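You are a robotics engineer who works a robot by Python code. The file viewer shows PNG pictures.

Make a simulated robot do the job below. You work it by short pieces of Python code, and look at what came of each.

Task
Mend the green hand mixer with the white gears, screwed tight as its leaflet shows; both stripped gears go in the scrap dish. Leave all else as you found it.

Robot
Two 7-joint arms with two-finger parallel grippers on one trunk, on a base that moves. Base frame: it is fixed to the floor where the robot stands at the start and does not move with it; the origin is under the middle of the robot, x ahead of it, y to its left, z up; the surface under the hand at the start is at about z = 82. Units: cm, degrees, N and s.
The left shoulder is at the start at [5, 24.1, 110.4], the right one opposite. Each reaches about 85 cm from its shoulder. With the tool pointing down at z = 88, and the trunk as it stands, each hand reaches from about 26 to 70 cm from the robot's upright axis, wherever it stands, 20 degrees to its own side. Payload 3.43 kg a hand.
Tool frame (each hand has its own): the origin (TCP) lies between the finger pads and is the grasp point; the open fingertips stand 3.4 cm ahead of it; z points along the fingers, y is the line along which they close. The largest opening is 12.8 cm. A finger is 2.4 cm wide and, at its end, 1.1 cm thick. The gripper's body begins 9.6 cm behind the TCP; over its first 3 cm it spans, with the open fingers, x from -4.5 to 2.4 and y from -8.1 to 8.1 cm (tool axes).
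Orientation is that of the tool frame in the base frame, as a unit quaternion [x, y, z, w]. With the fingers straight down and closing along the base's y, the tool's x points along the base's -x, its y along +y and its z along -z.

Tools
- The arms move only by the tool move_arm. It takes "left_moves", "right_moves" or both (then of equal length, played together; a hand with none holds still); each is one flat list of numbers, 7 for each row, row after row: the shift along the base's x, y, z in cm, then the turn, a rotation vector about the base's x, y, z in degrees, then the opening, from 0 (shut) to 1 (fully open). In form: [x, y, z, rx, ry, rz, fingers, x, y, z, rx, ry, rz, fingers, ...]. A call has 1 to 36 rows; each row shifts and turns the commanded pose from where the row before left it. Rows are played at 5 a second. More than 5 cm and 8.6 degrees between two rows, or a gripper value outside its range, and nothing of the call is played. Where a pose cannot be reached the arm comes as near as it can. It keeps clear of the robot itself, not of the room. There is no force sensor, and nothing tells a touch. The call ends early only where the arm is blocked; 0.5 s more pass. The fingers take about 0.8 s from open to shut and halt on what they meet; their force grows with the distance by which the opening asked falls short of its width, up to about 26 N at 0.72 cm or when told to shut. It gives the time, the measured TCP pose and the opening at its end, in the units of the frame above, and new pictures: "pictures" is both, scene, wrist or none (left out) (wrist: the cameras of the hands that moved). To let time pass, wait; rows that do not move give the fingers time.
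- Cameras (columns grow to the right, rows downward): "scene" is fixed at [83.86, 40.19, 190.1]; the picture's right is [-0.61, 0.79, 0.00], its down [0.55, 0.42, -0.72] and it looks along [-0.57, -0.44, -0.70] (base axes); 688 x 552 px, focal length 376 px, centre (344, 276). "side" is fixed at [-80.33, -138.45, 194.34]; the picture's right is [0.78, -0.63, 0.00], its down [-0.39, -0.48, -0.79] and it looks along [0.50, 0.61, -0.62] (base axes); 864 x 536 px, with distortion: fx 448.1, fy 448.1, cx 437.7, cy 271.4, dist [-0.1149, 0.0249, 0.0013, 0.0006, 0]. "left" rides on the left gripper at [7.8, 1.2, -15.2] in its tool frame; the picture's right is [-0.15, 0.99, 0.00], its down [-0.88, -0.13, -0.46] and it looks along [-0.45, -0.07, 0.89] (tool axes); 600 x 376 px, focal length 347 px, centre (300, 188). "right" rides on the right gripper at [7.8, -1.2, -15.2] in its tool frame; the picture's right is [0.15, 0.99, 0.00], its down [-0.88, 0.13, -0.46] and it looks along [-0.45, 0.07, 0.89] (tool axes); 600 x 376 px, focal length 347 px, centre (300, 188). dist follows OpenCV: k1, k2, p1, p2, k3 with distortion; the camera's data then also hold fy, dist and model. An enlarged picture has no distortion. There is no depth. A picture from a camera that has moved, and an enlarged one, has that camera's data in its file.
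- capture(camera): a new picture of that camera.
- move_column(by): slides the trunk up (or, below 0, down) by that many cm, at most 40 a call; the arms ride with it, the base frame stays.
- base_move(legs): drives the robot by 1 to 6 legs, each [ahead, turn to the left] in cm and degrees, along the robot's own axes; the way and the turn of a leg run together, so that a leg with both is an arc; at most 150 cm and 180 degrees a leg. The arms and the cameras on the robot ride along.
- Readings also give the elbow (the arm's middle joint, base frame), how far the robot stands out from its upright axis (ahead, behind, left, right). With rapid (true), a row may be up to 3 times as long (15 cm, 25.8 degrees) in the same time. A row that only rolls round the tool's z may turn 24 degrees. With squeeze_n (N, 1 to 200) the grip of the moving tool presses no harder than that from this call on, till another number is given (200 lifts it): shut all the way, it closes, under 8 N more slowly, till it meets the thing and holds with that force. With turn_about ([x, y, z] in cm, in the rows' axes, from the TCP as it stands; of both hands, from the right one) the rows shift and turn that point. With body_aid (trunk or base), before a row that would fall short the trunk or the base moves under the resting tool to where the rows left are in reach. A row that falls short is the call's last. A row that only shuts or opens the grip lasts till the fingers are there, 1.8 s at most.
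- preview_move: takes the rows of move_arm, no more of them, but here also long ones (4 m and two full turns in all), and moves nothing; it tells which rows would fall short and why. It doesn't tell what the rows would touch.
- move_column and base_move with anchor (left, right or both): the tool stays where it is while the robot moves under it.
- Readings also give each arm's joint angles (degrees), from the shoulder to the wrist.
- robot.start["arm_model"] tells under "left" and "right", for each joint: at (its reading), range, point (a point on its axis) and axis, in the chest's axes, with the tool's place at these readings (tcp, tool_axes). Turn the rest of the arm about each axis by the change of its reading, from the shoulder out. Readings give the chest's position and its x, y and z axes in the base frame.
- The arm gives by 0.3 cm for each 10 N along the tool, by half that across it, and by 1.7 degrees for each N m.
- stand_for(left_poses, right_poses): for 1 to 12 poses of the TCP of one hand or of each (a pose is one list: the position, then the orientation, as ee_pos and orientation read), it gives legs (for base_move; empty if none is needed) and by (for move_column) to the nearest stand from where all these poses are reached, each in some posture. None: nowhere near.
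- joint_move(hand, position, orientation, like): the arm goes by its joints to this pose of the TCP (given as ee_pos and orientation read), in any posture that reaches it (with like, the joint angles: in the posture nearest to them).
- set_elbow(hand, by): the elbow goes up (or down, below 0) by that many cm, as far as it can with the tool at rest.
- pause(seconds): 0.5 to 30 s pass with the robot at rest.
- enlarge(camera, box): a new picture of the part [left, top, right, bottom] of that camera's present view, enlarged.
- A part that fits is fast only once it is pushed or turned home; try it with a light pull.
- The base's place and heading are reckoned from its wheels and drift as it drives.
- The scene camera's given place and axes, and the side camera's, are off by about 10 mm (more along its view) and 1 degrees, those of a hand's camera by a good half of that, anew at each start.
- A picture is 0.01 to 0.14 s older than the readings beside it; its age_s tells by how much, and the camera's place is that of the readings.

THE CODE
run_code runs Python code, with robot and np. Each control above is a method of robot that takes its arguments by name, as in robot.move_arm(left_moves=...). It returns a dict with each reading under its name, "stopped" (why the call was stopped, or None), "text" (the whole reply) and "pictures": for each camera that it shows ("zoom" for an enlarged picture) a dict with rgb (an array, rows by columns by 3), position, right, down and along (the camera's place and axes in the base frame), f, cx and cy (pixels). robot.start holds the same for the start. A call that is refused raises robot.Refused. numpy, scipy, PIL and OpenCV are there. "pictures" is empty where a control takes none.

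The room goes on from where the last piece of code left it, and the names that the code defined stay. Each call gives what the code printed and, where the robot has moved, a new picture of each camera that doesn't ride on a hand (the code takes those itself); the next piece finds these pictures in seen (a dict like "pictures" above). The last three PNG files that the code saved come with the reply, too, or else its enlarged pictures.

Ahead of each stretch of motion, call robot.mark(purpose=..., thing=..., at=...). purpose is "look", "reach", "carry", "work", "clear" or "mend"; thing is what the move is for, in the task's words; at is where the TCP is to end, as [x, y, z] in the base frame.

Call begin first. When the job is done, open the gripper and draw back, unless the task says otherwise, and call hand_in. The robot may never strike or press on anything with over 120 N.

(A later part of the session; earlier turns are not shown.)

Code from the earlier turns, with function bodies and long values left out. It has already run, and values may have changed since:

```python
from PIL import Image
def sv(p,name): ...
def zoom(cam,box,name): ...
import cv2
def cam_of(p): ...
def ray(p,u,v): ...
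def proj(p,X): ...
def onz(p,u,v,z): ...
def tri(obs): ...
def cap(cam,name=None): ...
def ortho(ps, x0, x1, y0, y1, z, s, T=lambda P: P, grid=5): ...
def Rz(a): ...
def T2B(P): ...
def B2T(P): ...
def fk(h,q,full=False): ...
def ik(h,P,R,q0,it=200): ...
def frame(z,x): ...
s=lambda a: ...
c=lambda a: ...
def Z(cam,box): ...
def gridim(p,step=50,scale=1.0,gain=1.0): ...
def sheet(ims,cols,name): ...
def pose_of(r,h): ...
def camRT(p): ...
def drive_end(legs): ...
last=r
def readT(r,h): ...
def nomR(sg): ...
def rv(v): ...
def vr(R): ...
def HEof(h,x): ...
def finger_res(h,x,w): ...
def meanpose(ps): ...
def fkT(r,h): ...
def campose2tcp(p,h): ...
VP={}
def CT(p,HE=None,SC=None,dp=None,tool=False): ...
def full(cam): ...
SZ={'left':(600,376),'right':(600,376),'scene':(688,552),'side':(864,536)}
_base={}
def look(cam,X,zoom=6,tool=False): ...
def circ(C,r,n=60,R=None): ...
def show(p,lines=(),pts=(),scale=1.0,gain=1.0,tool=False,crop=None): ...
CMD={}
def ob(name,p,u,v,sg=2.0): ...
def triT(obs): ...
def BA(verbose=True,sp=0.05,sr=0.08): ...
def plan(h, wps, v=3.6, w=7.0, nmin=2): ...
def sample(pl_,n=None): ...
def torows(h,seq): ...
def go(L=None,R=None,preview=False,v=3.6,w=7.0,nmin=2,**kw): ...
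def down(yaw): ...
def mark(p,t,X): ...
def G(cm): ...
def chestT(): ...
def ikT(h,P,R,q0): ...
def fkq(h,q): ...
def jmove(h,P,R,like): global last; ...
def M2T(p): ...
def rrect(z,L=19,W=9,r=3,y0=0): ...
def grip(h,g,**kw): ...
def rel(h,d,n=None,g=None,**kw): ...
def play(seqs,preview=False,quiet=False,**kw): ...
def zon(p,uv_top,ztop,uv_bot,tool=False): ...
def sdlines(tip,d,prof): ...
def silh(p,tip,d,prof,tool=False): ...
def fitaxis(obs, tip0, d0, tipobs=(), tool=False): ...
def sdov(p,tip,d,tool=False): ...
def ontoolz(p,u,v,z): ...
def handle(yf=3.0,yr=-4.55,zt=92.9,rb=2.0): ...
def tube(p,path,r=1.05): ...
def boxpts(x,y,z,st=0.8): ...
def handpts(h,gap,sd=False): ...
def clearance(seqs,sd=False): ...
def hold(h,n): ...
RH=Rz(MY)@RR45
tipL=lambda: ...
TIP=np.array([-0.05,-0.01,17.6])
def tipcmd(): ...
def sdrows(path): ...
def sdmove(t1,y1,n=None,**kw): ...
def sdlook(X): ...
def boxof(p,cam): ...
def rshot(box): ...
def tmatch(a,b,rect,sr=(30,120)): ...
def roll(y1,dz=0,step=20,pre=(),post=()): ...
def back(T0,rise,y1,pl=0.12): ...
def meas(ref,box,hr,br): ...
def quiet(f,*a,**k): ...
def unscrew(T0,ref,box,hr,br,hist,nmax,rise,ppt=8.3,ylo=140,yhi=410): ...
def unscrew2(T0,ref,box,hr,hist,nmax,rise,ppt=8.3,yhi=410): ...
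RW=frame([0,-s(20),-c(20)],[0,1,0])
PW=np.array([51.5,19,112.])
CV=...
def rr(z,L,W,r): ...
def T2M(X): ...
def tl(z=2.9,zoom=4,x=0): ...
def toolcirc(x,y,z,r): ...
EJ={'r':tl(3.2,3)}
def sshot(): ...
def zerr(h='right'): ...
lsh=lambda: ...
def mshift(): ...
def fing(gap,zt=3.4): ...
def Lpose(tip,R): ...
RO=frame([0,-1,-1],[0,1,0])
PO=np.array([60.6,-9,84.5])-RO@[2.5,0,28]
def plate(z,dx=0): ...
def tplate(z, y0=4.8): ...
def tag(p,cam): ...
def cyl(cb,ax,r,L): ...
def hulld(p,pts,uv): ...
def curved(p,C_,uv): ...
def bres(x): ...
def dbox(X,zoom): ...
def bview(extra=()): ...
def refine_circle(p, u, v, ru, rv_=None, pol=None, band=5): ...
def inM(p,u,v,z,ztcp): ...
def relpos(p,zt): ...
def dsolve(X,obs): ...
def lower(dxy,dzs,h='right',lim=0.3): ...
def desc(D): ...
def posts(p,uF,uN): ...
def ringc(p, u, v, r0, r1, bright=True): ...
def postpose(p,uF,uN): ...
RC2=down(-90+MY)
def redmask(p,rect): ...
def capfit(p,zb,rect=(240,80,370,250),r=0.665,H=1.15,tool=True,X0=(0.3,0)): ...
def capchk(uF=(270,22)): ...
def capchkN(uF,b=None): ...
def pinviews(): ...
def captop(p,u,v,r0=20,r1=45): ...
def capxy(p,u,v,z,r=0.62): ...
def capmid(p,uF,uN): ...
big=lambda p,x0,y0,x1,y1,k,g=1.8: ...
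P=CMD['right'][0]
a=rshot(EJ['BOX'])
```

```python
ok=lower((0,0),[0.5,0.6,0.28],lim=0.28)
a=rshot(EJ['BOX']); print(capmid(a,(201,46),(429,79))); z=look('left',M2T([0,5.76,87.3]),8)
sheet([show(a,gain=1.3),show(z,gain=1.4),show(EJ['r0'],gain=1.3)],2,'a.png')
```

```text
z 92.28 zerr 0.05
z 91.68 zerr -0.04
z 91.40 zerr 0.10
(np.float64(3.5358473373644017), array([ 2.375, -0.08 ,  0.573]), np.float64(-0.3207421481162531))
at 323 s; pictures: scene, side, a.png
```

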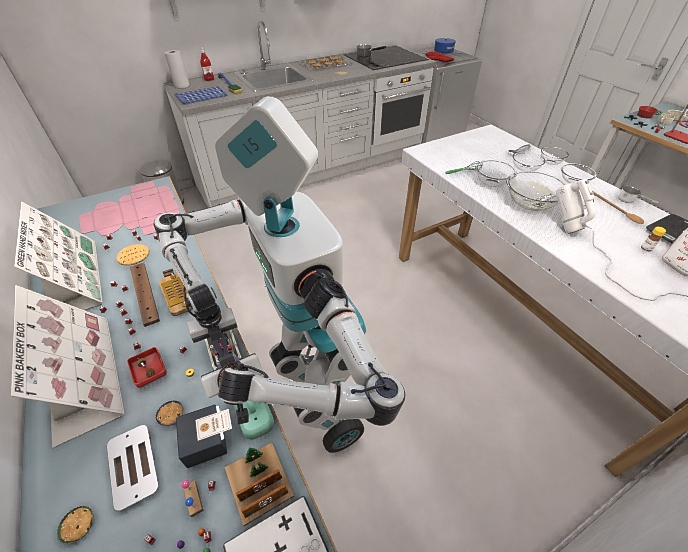

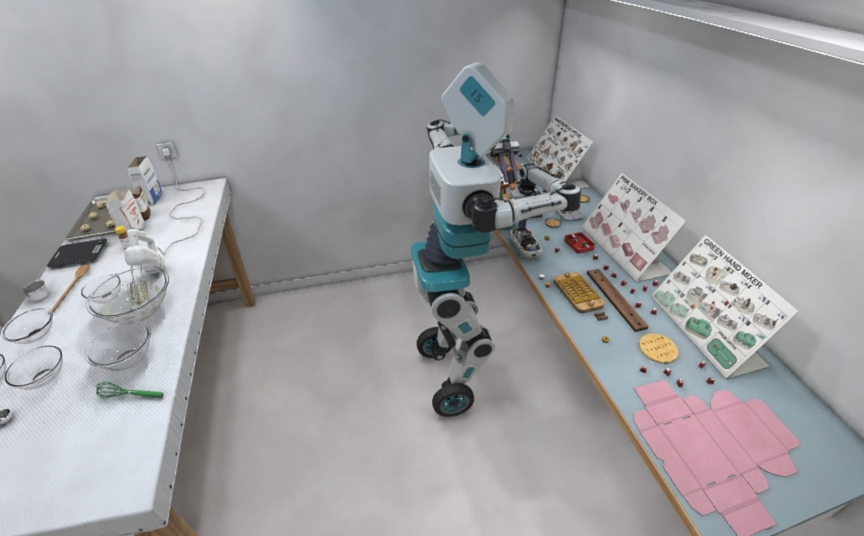

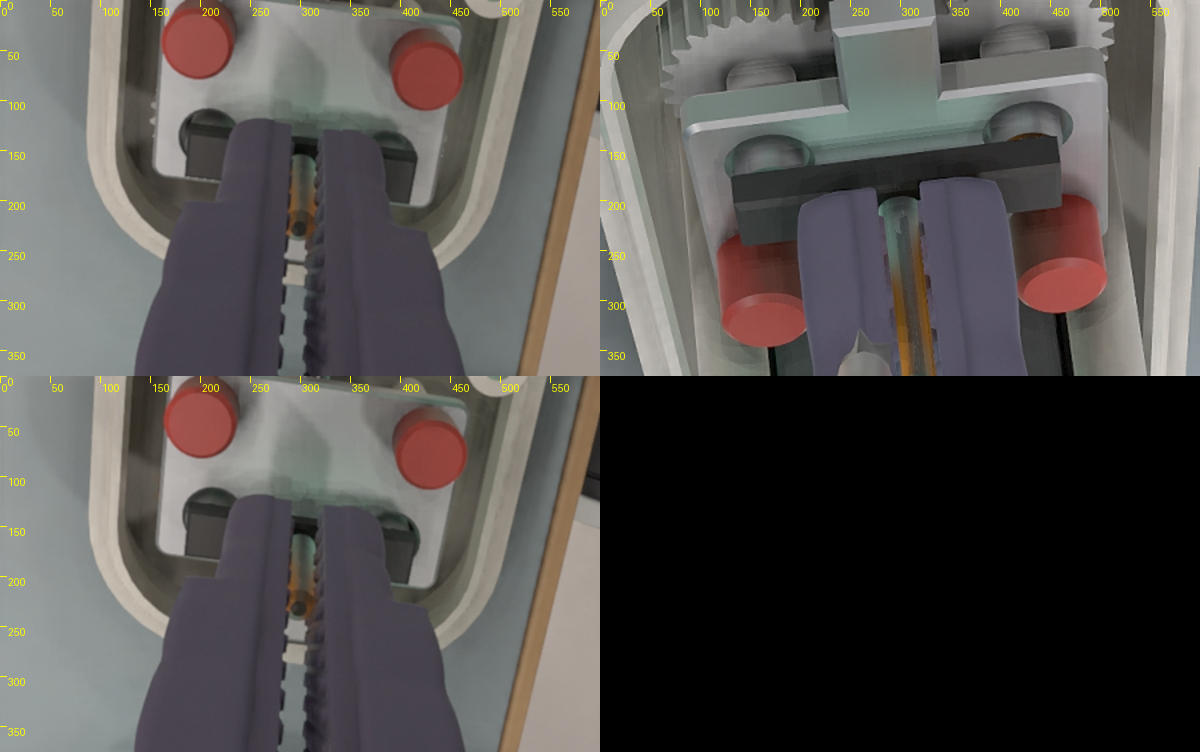

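```python
P=CMD['right'][0]+[0.04,0,-0.07]
mark('clear','ejector',P+[0,0,4])
play({'right':[(P,RC2,0),(P,RC2,G(2.2))]})
a=rshot(EJ['BOX']); z=look('left',M2T([0,5.76,87.8]),8); print(capmid(a,(201,46),(429,79)))
sheet([show(a,gain=1.3),show(z,gain=1.4),show(EJ['r'],gain=1.3),show(lsh())],2,'a.png')
sheet([show(CV[k]) for k in ['r0','f0','r1','f2','rp0','rp1','l0','l1','l2','l3']],2,'b.png')
sheet([show(CV[k]) for k in ['s0','s1','s2','s3']],2,'c.png')
print(RH,PW,RW,PO,RO,CMD['left'],last['left_joint angles'],[ (k,VP[(CV[k]['cam'],CV[k]['stop'])][0]) for k in ['r0','r1','f2','rp0','rp1','l0','l1','l2','l3']])
```

```text
right n 2 t 324.3 pos [61.029 -8.863 91.45 ] err [0.216 0.094 0.12 ] [0.    0.    0.225] gap 2.15 q [94, 1, -97, 99, 93, -83, 9]
(np.float64(22.71780416040671), array([-1.266, -1.985,  9.278]), np.float64(38.130752443565484))
[[-0.015 -1.     0.015]
 [-0.707  0.021  0.707]
 [-0.707  0.    -0.707]] [ 51.5  19.  112. ] [[ 0.     1.     0.   ]
 [ 0.94   0.    -0.342]
 [-0.342  0.    -0.94 ]] [ 60.6     9.031 106.067] [[ 0.     1.     0.   ]
 [ 0.707  0.    -0.707]
 [-0.707  0.    -0.707]] (array([ 60.6  ,   9.031, 106.067]), array([[-0.   ,  1.   ,  0.   ],
       [ 0.707,  0.   , -0.707],
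       [-0.707, -0.   , -0.707]])) [126.0, 90.6, -113.6, 121.4, -46.1, 75.9, 121.6] [('r0', array([ 60.196, -18.441,  94.877])), ('r1', array([ 60.31 , -18.567,  96.079])), ('f2', array([ 60.332, -18.708, 102.757])), ('rp0', array([59.115,  5.551, 91.506])), ('rp1', array([59.092,  5.511, 91.212])), ('l0', array([ 51.45 ,  19.124, 111.422])), ('l1', array([ 51.462,  19.108, 111.465])), ('l2', array([ 51.461,  19.108, 111.455])), ('l3', array([ 51.462,  19.118, 111.461]))]
at 324 s; pictures: scene, side, a.png, b.png, c.png
```

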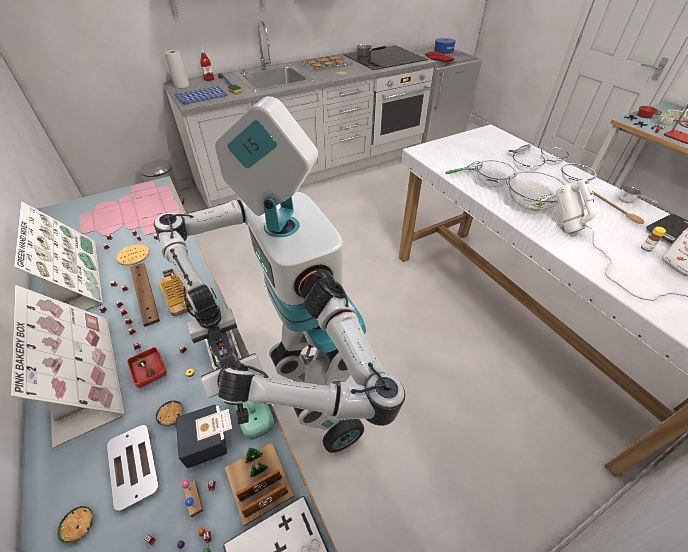

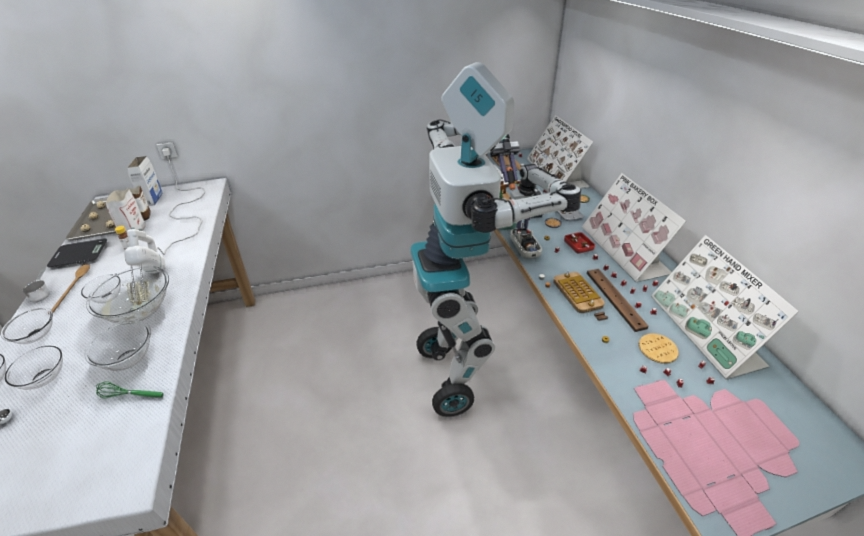

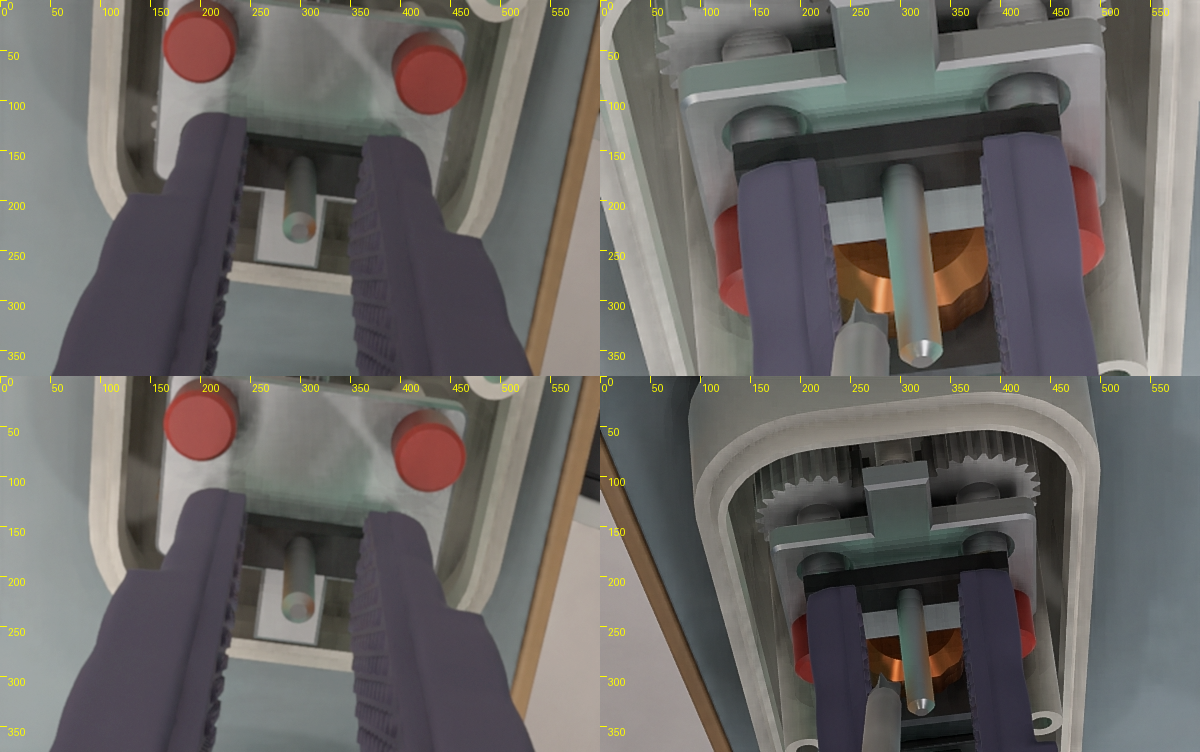

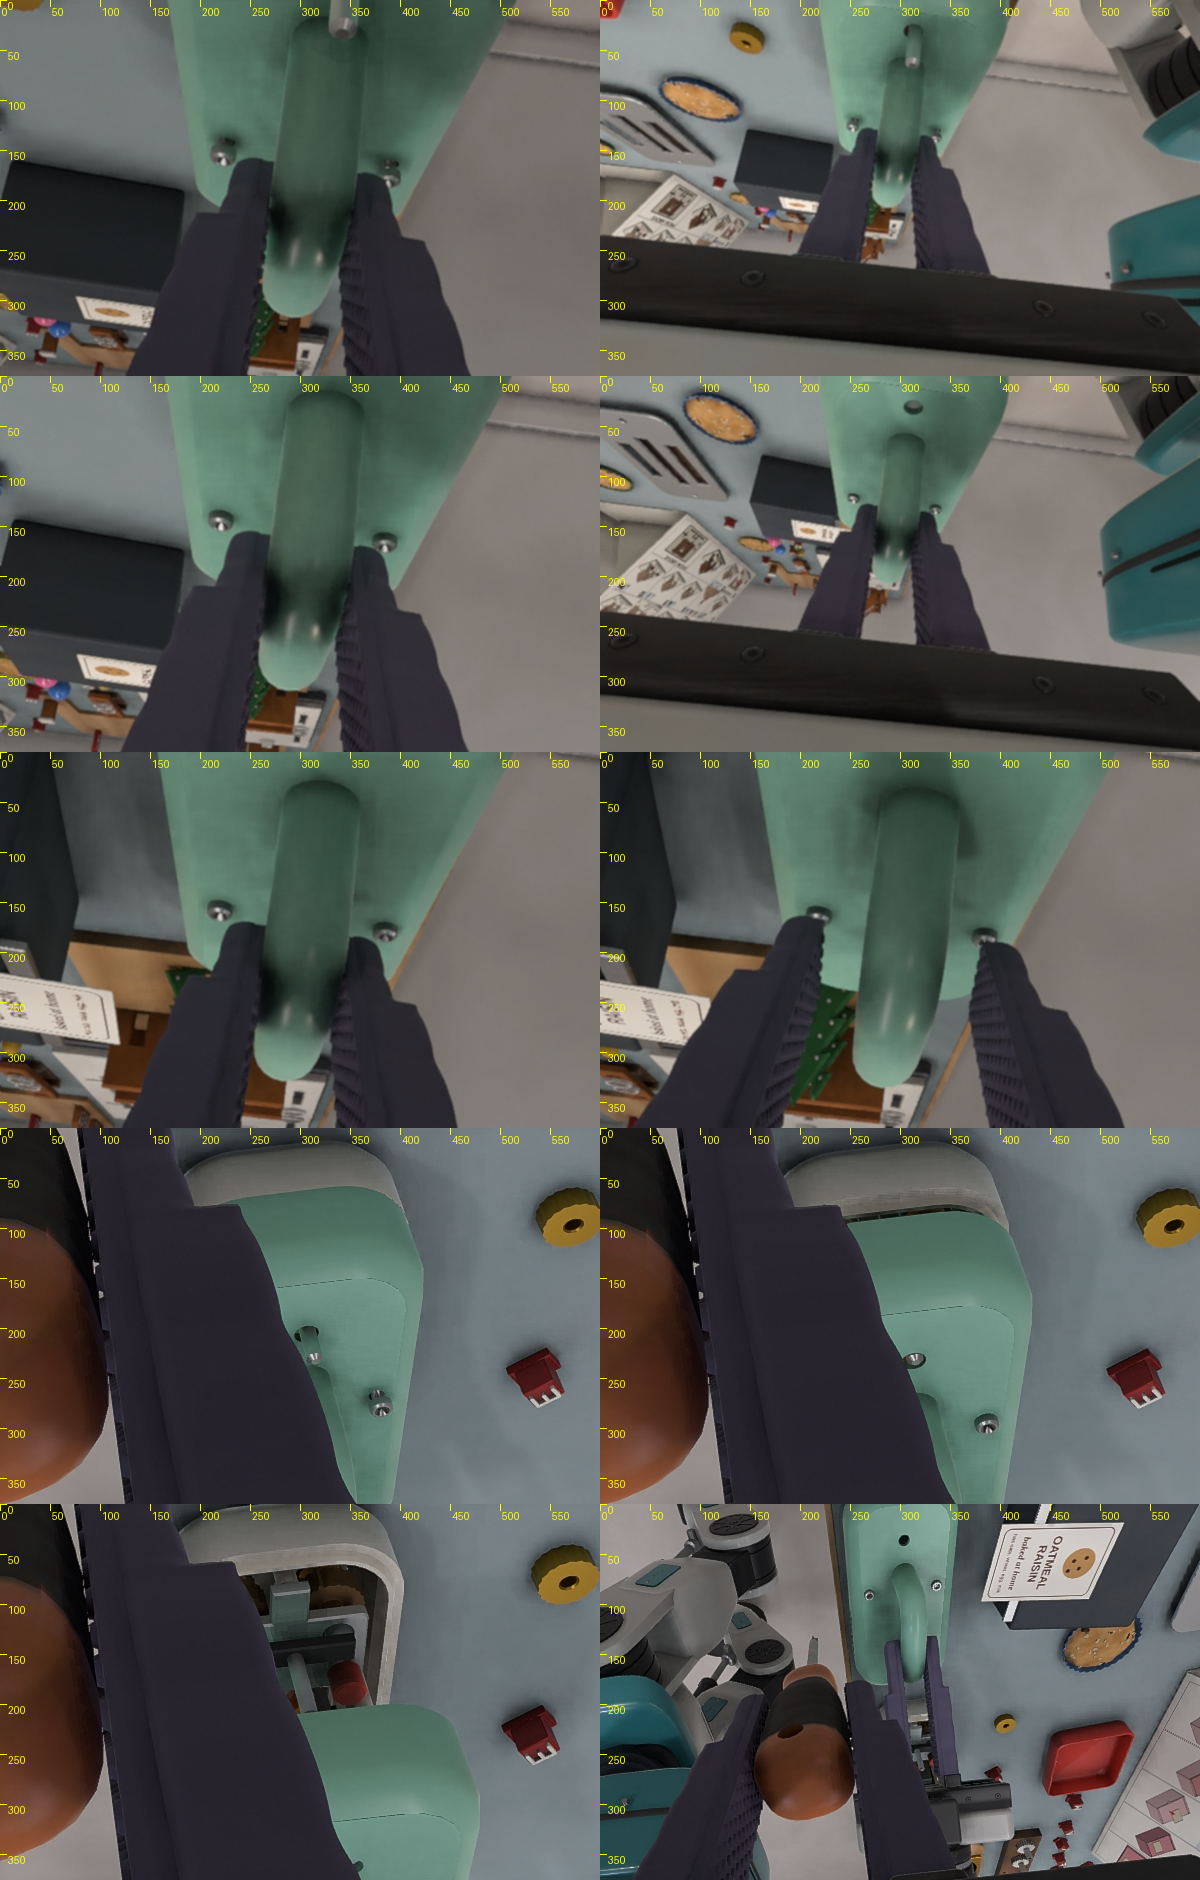

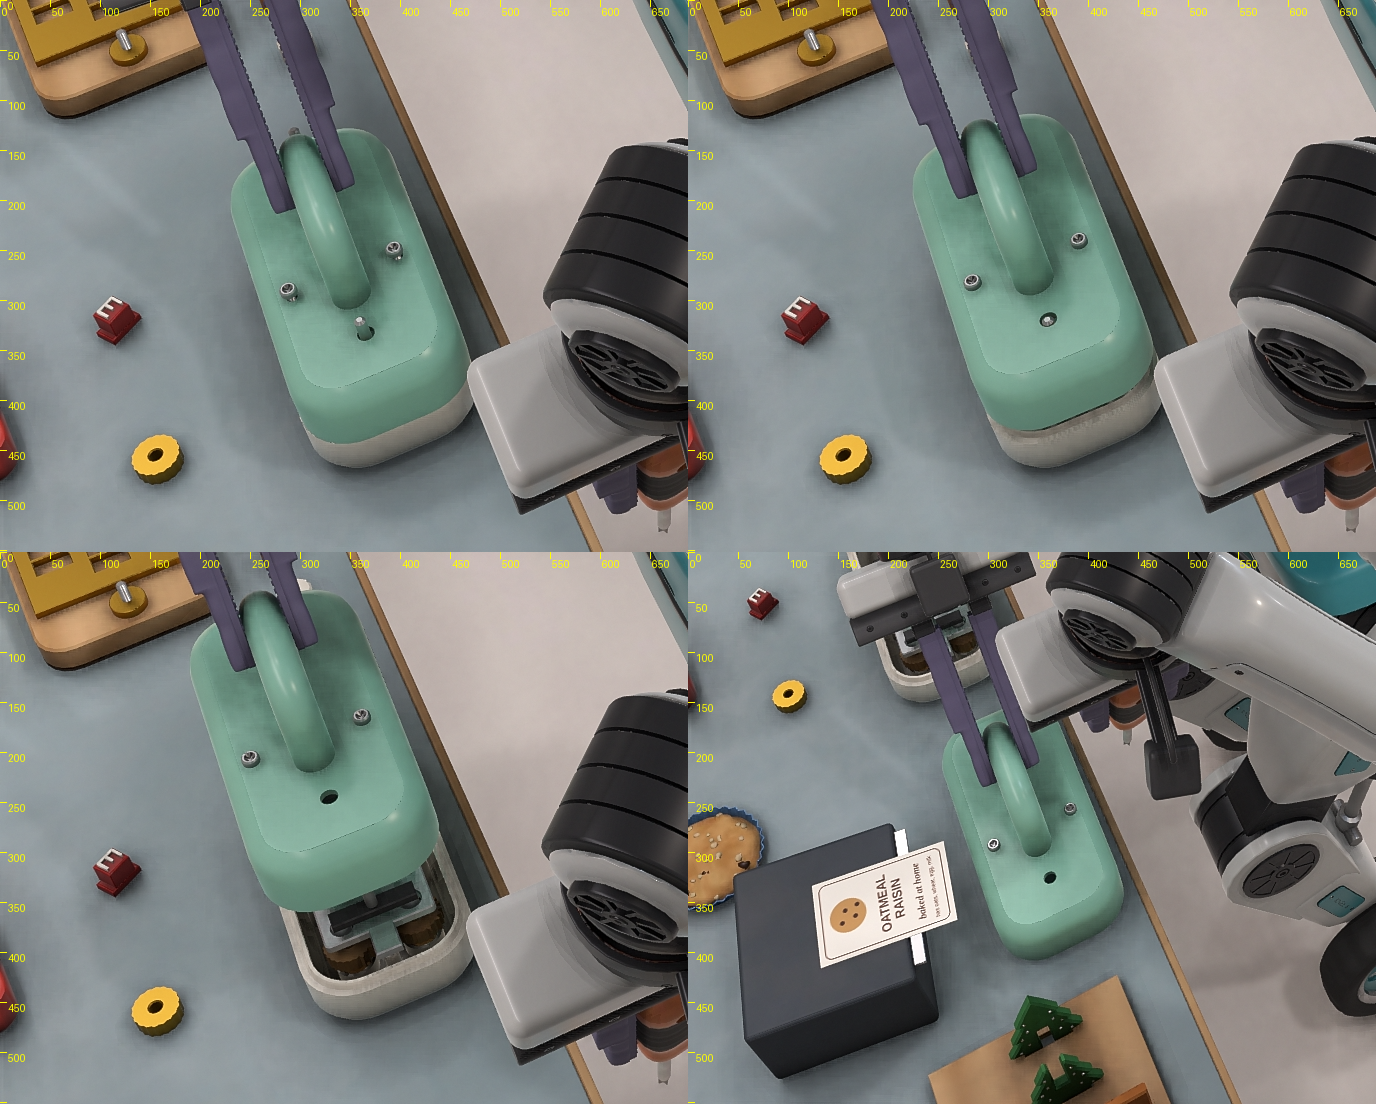

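```python
P0=CMD['right'][0]; PK=CV['park'][0].copy(); zt=RH[:,2]
Rmid=rv(vr(RH@RC2.T)*0.45)@RC2
wr=[(P0+[0,0,1.6],RC2,G(2.2),1.2),(P0+[0,0,4.0],RC2,G(2.6),1.5),(P0+[-0.8,4.0,6.2],Rmid,G(3.6)),(PK-zt*5.5,RH,G(4.4)),(PK-zt*2.2,RH,G(4.4),2.0),(PK,RH,G(4.4),1.0)]
wl=[(PO+[-2.5,4.5,3.5],rv(vr(RW@RO.T)*0.35)@RO,0),(PW,RW,0)]
sq={'right':sample(plan('right',wr)),'left':sample(plan('left',wl))}
n=len(sq['right']); sq['left']+= [sq['left'][-1]]*(n-len(sq['left']))
print(n,clearance(sq,True)); print(np.array([np.r_[x[0],y[0]+y[1]@TIP] for x,y in zip(sq['right'],sq['left'])]))
r=play(sq,preview=True); print(r['text'] if isinstance(r,dict) else r)
```

```text
17 [ 6.   9.2 13.  17.5 19.6 19.6 17.6 15.7 13.7 11.7  9.9  8.7  8.3  8.2  8.2  8.   8. ]
[[60.813 -8.956 91.569 60.107 -1.792 94.279]
 [60.813 -8.956 92.348 58.416  2.398 95.329]
 [60.813 -8.956 93.573 56.075  6.673 95.633]
 [60.813 -8.956 94.977 52.938 11.116 95.618]
 [60.754 -8.677 95.958 51.49  12.933 95.479]
 [60.507 -7.49  96.829 51.49  12.933 95.479]
 [60.188 -5.893 97.414 51.49  12.933 95.479]
 [59.907 -4.389 97.497 51.49  12.933 95.479]
 [59.579 -2.721 97.147 51.49  12.933 95.479]
 [59.252 -0.929 96.511 51.49  12.933 95.479]
 [59.025  0.788 95.716 51.49  12.933 95.479]
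 [58.981  2.264 94.804 51.49  12.933 95.479]
 [59.012  3.572 93.415 51.49  12.933 95.479]
 [59.034  4.484 92.447 51.49  12.933 95.479]
 [59.049  5.189 91.742 51.49  12.933 95.479]
 [59.057  5.552 91.379 51.49  12.933 95.479]
 [59.058  5.631 91.3   51.49  12.933 95.479]]
17 rows: every row is in reach
None
at 324 s; pictures: scene, side
```

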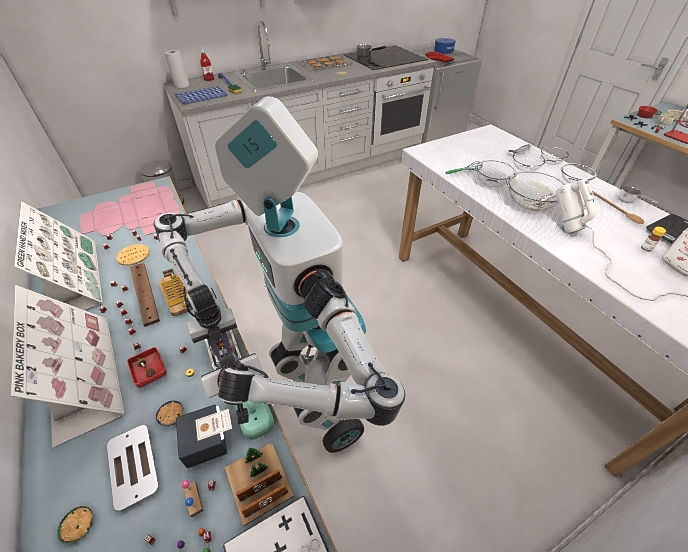

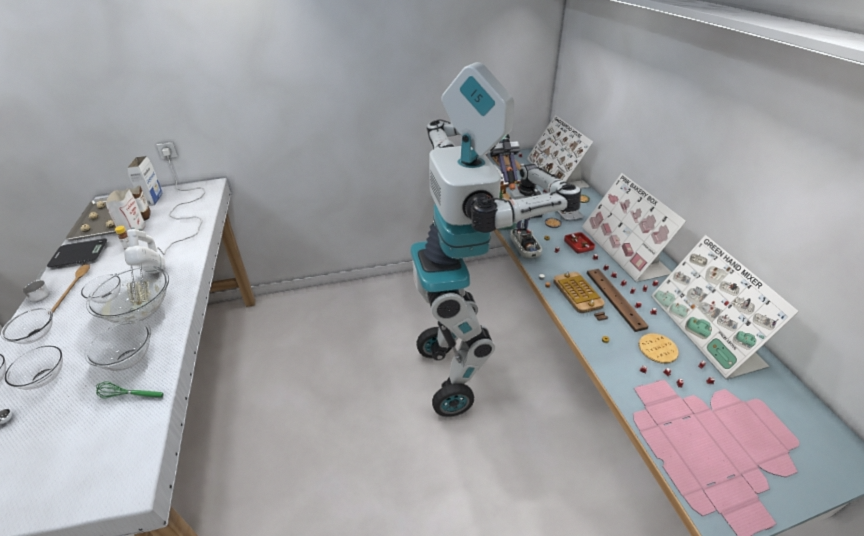

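```python
LFIX=None
mark('reach','green cover',PK)
r=play(sq)
BH=boxof(CV['r0'],'right') if ('right',CV['r0']['stop']) in _base else None
def boxfrom(p,cam):
    f0=347.0 if cam in('left','right') else (376.0 if cam=='scene' else 448.1); W,Hh=SZ[cam]; k=p['f']/f0; x0=W/2-p['cx']/k; y0=Hh/2-p['cy']/k; return [x0,y0,x0+W/k,y0+Hh/k]
BRP=boxfrom(CV['rp1'],'right'); a=rshot(BRP); print(BH,BRP,a['f'],CV['rp1']['f'],a['cx'],CV['rp1']['cx'],a['cy'],CV['rp1']['cy'])
print('handle',tmatch(CV['rp1'],a,(245,20,375,345),(30,19)))
BL0=boxfrom(CV['l0'],'left'); l=tag(Z('left',BL0),'left'); BS0=boxfrom(CV['s0'],'scene'); s_=tag(Z('scene',BS0),'scene')
sheet([show(a),show(CV['rp1']),show(l),show(CV['l2'])],2,'a.png'); sheet([show(s_),show(CV['s2'])],2,'b.png')
```

```text
right n 17 t 328.2 pos [59.082  5.702 91.34 ] err [0.023 0.071 0.04 ] [-0.223  0.143  0.091] gap 4.39 q [75, 5, -92, 104, 66, -47, 12]
left n 17 t 328.2 pos [ 51.307  18.722 111.71 ] err [-0.193 -0.278 -0.29 ] [ 0.026 -0.13  -0.176] gap 3.28 q [136, 97, -92, 126, -49, 114, 138]
[141.17712804263286, 48.779951029814214, 441.2203370301022, 236.8070286619617] [145.46680109462767, 42.962696240818076, 445.33717413221956, 230.88146334437565] 694.7 694.3 309.2 309.2 290.2 290.2
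handle [-1.018 -1.923  0.985]
at 328 s; pictures: scene, side, a.png, b.png
```

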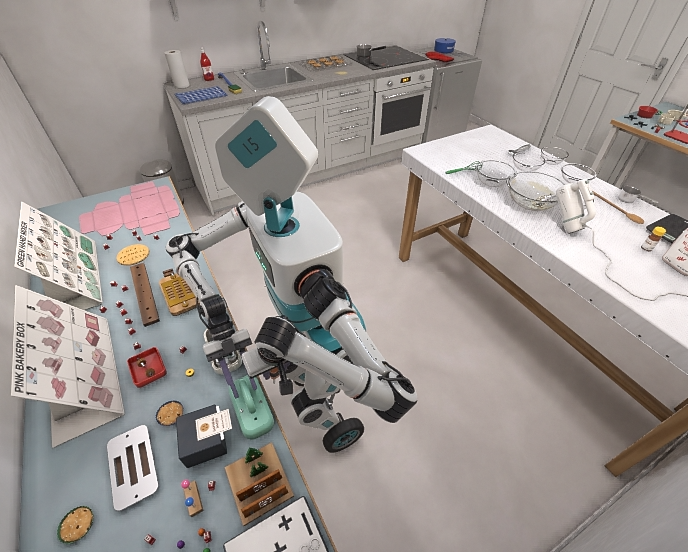

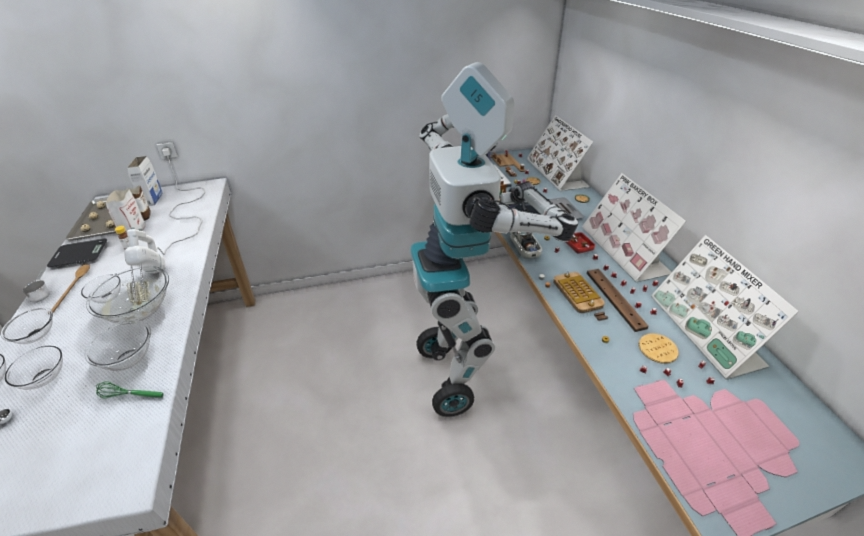

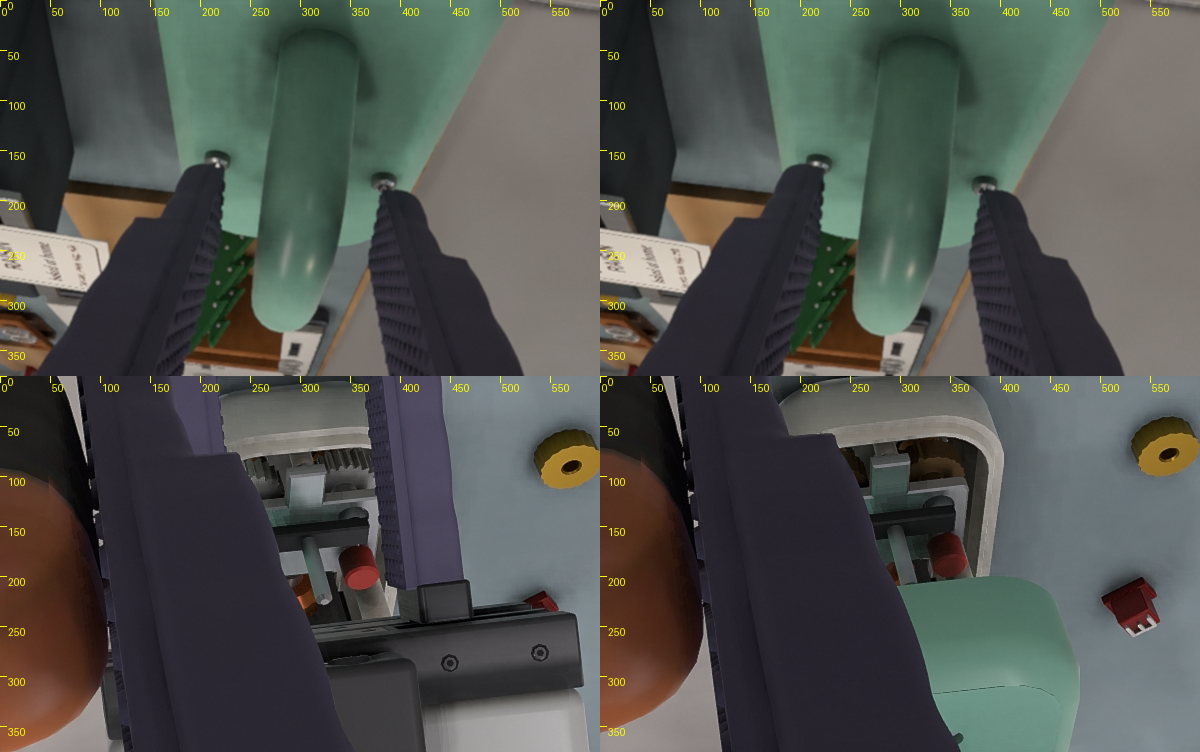

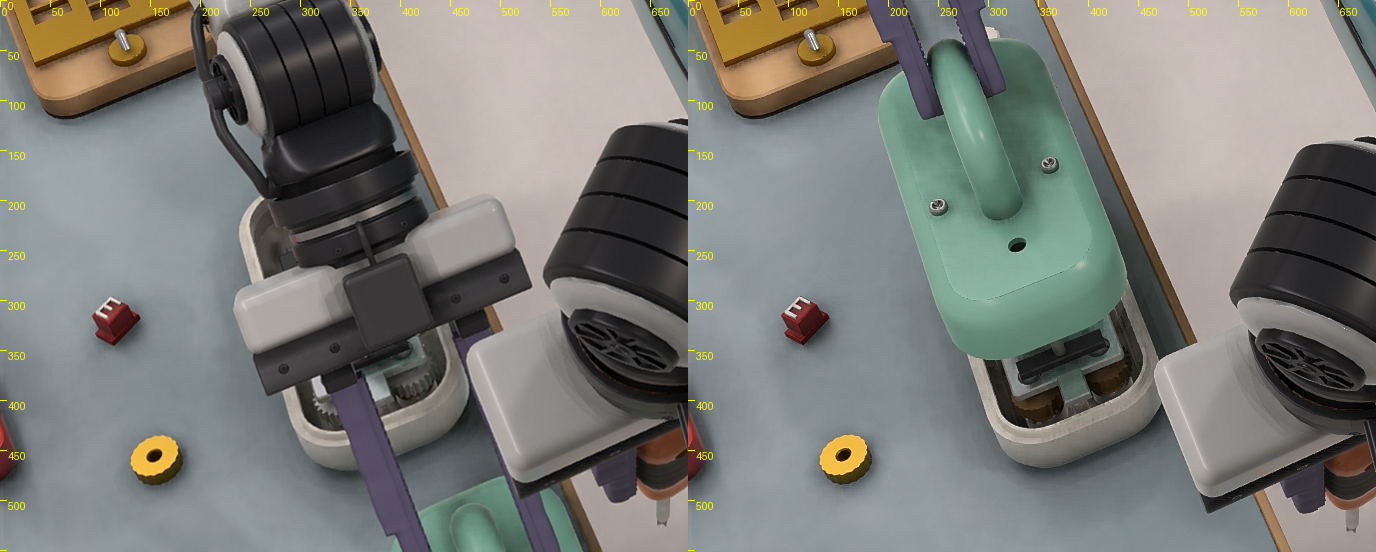

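```python
STEM_L=look('left',M2T([0,5.76,90.3]),12); BSL=boxof(STEM_L,'left')
r=grip('right',0)
a=rshot(BH); print('in hand vs r1: screwF',tmatch(CV['r1'],a,(200,128,240,165),(20,20)),'screwN',tmatch(CV['r1'],a,(368,150,403,185),(20,20)),'handle',tmatch(CV['r1'],a,(275,5,375,60),(20,4)))
RH2=rv([0,0,-1.84])@RH
P0=CMD['right'][0]; PS_=np.array([60.29,-18.66,94.9]); PT=PS_+[0,0,2.1]
wp=[(P0+[0,0,2.0],RH,0,1.5),(P0+[0.1,-1.2,8.5],RH,0),(P0+[0.5,-8,11.2],RH2,0),(PT+[0,4,5.3],RH2,0),(PT+[0,0.3,3.6],RH2,0,2.0),(PT+[0,0,1.8],RH2,0,1.5),(PT,RH2,0,1.0)]
sq={'right':sample(plan('right',wp))}; print(len(sq['right']),clearance(sq,True)); print(np.array([x[0] for x in sq['right']]))
sheet([show(a),show(CV['r1']),show(STEM_L)],2,'a.png')
```

```text
right n 1 t 329.1 pos [59.091  5.706 91.35 ] err [0.032 0.075 0.05 ] [-0.199  0.18   0.001] gap 2.01 q [75, 5, -92, 104, 66, -47, 12]
in hand vs r1: screwF [5.267 4.321 0.927] screwN [7.116 4.301 0.853] handle [-0.134  4.     0.866]
14 [ 8.5  8.   6.9  8.2 11.9 15.8 19.9 23.9 26.6 28.6 29.  29.  29.  29. ]
[[ 59.058   5.631  91.549]
 [ 59.058   5.631  92.91 ]
 [ 59.091   5.259  96.699]
 [ 59.186   4.034 100.286]
 [ 59.413   0.137 102.129]
 [ 59.674  -4.17  102.496]
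 [ 59.991  -8.685 102.455]
 [ 60.242 -12.851 102.369]
 [ 60.29  -15.834 102.115]
 [ 60.29  -18.027 101.049]
 [ 60.29  -18.604  99.506]
 [ 60.29  -18.66   98.041]
 [ 60.29  -18.66   97.219]
 [ 60.29  -18.66   97.   ]]
at 329 s; pictures: scene, side, a.png
```

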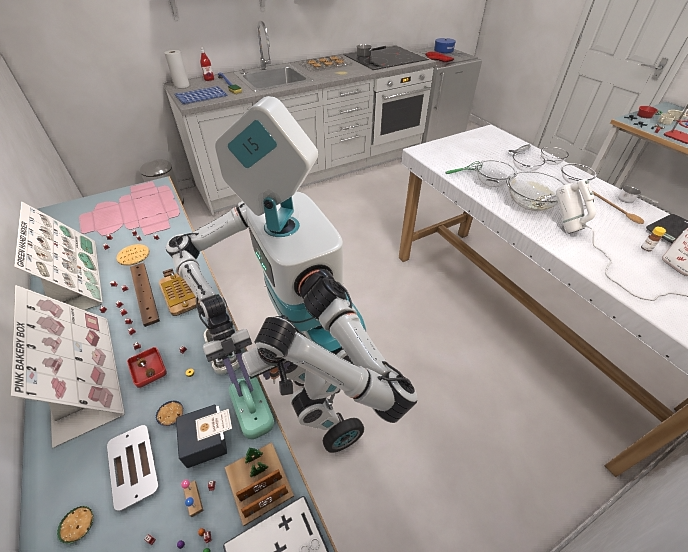

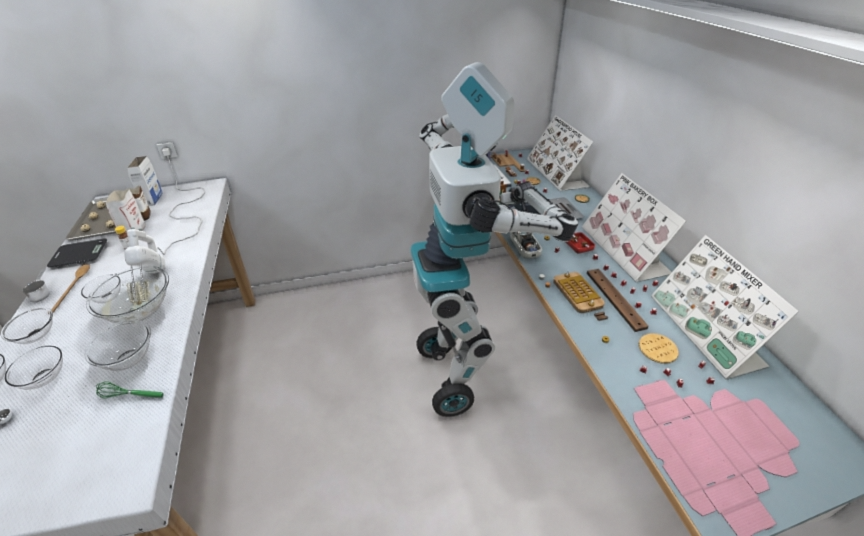

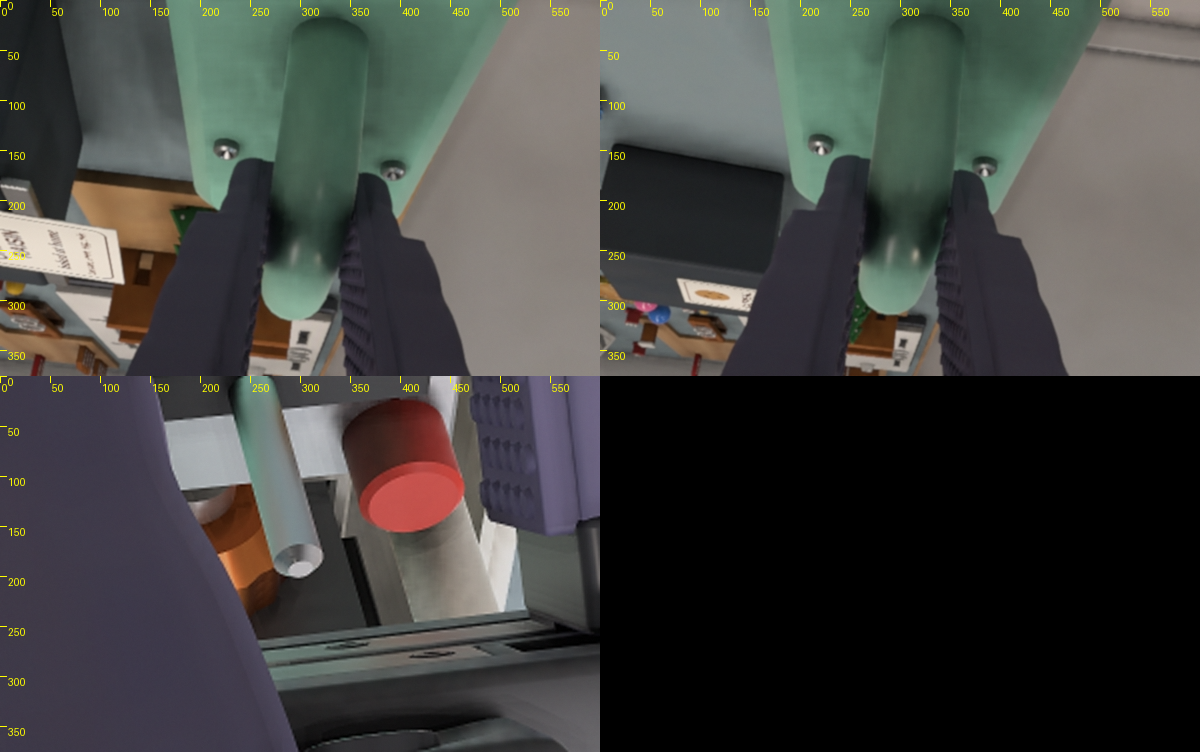

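```python
mark('carry','green cover',PS_)
r=play(sq)
BF=[150,0,450,188]
a=rshot(BF); l=tag(Z('left',BL0),'left'); s_=tag(Z('scene',BS0),'scene'); l2=tag(Z('left',BSL),'left')
sheet([show(a),show(l),show(l2),show(CV['l1'])],2,'a.png'); sheet([show(s_),show(CV['s1'])],2,'b.png')
d=look('side',M2T([0,-6,88]),16); sheet([show(d)],1,'c.png')
```

```text
right n 14 t 332.3 pos [ 60.459 -18.561  97.09 ] err [0.169 0.099 0.09 ] [0.019 0.289 0.166] gap 2.01 q [73, 53, -77, 131, 93, -52, -16]
at 332 s; pictures: scene, side, a.png, b.png, c.png
```

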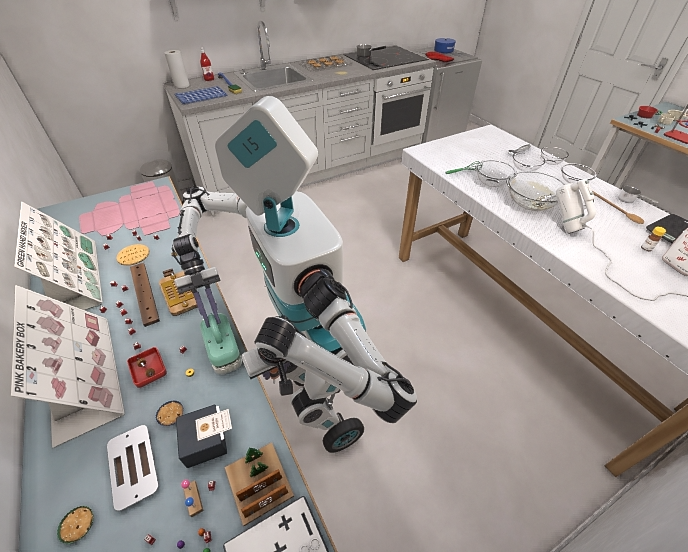

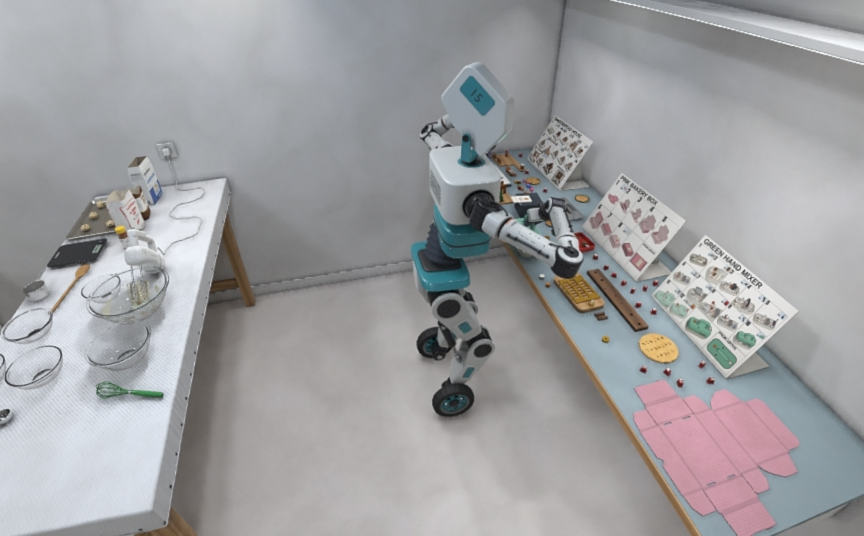

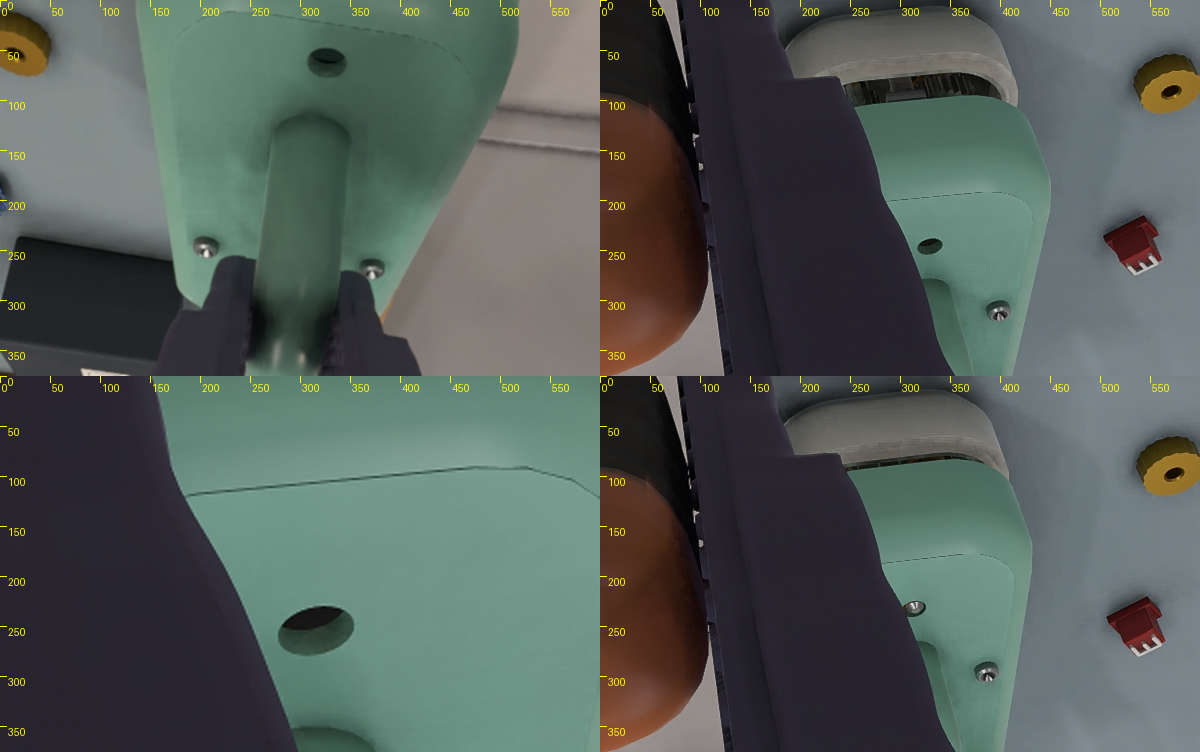

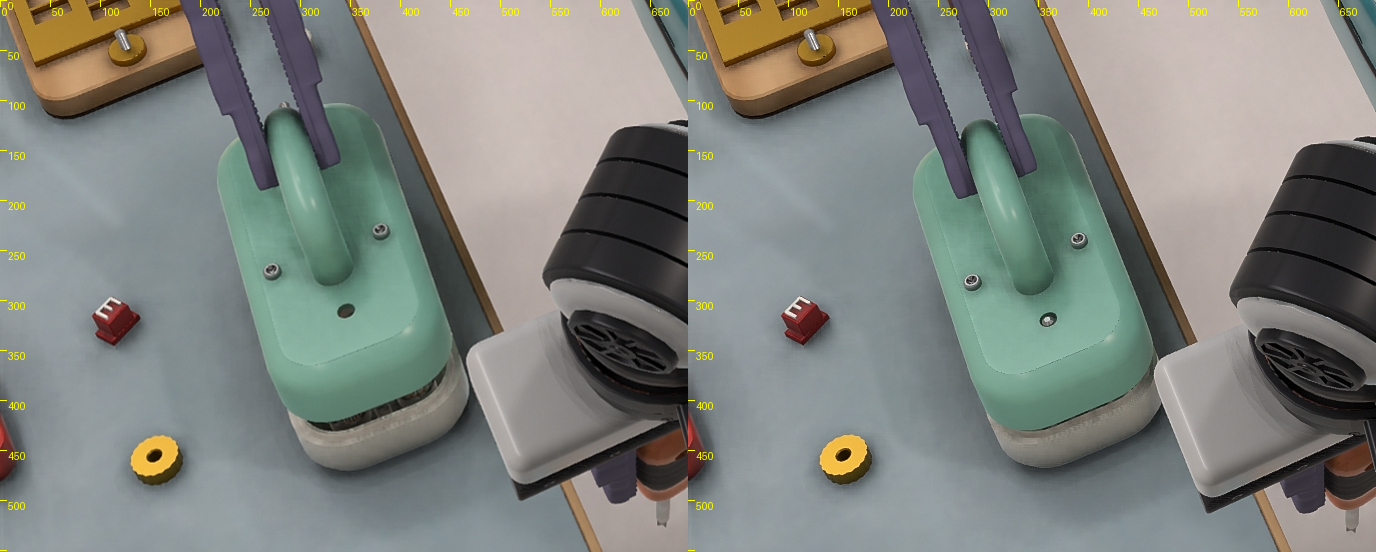

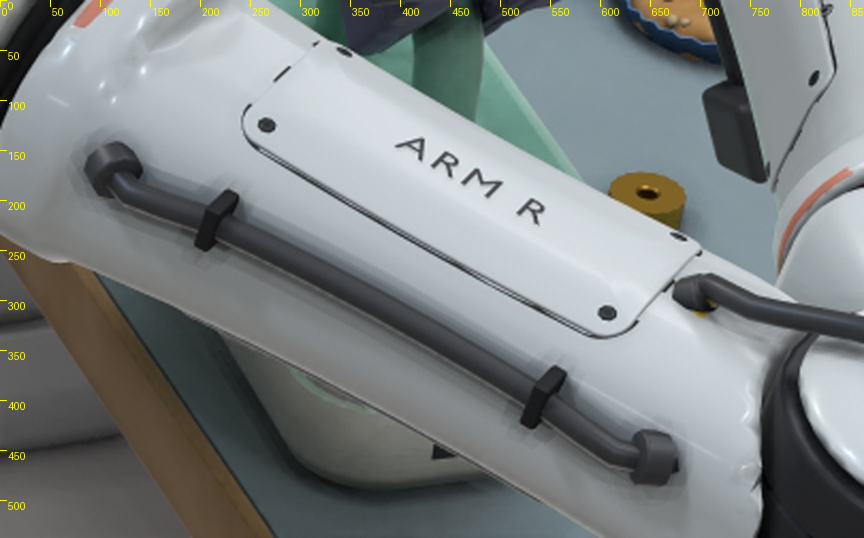

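```python
print('left cam drift since STEM_L', VP[('left',STEM_L['stop'])][0], VP[('left',l2['stop'])][0])
nut=tmatch(CV['l1'],l,(530,52,598,120),(20,20)); E=tmatch(CV['l1'],l,(500,212,568,285),(20,20)); print('left refs',nut,E)
bl=tmatch(CV['l1'],l,(250,10,395,68),(25,9)); print('base left',bl)
bs=tmatch(CV['s1'],s_,(305,440,400,475),(15,15)); bs2=tmatch(CV['s1'],s_,(400,415,462,455),(15,15)); print('base scene',bs,bs2,'nut',tmatch(CV['s1'],s_,(125,430,190,490),(10,10)))
cs=tmatch(CV['s1'],s_,(300,335,430,385),(25,25)); cF=tmatch(CV['s1'],s_,(270,270,298,296),(25,25)); cN=tmatch(CV['s1'],s_,(377,227,405,254),(25,25)); cr=tmatch(CV['s1'],s_,(345,108,400,160),(25,25)); print('cover scene front',cs,'F',cF,'N',cN,'rear',cr)
cl=tmatch(CV['l1'],l,(300,160,435,225),(30,30)); print('cover left',cl)
Xb=M2T([1,9.3,84.5]); Xc=M2T([1,7.5,90.5]); ref=(nut[:2]+E[:2])/2
db,rb=dsolve(Xb,[(l,*(bl[:2]-ref),1),(s_,*bs[:2],1)]); dc,rc=dsolve(Xc,[(l,*(cl[:2]-ref),1),(s_,*cs[:2],1)])
print('base moved',db,rb,'cover moved',dc,rc)
hz=tag(Z('scene',[BS0[0]+(BS0[2]-BS0[0])*k for k in (0.4,)]+[BS0[1]+(BS0[3]-BS0[1])*0.46]+[BS0[0]+(BS0[2]-BS0[0])*0.6,BS0[1]+(BS0[3]-BS0[1])*0.66]),'scene')
rz=look('right',CMD['right'][0]*0+M2T([0,-7.5,91.2]),10)
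sheet([show(hz,gain=1.3),show(rz,gain=1.5)],2,'a.png')
H_=triT([(l2,316,254),(s_,346,311)]); print('hole',H_)
print('stem at z', [onz(CT(STEM_L),301,193,z_) for z_ in (90.2,90.3,90.4)])
print('old stem', triT([(CV['l1'],315,232),(CV['s1'],360,319.5)]), triT([(CV['l0'],315,229),(CV['s0'],360,321)]))
```

```text
left cam drift since STEM_L [ 51.335  18.728 111.781] [ 51.349  18.744 111.742]
left refs [-3.024 -6.24   0.997] [-3.394 -5.097  0.993]
base left [ 7.71  -7.728  0.988]
base scene [-8.756  2.883  0.992] [-6.112  1.986  0.984] nut [-1.087  0.814  0.997]
cover scene front [-13.433  -8.787   0.995] F [-12.199 -10.823   0.979] N [-9.963 -9.213  0.969] rear [ -6.214 -11.005   0.93 ]
cover left [18.57  13.159  0.924]
base moved [ 0.468 -0.237 -0.277] [-0.112  0.175 -0.076  0.274] cover moved [0.501 0.023 1.058] [-0.84   0.905 -0.769  1.546]
hole (array([60.956, -9.284, 91.045]), [0.007977885269412201, 0.007977885269407004])
stem at z [array([60.89 , -9.169, 90.2  ]), array([60.866, -9.049, 90.3  ]), array([60.841, -8.928, 90.4  ])]
old stem (array([60.555, -9.327, 89.834]), [0.03688768889669792, 0.03688768889668017]) (array([60.588, -9.375, 89.649]), [0.04342331138201202, 0.043423311382017535])
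at 332 s; pictures: a.png
```

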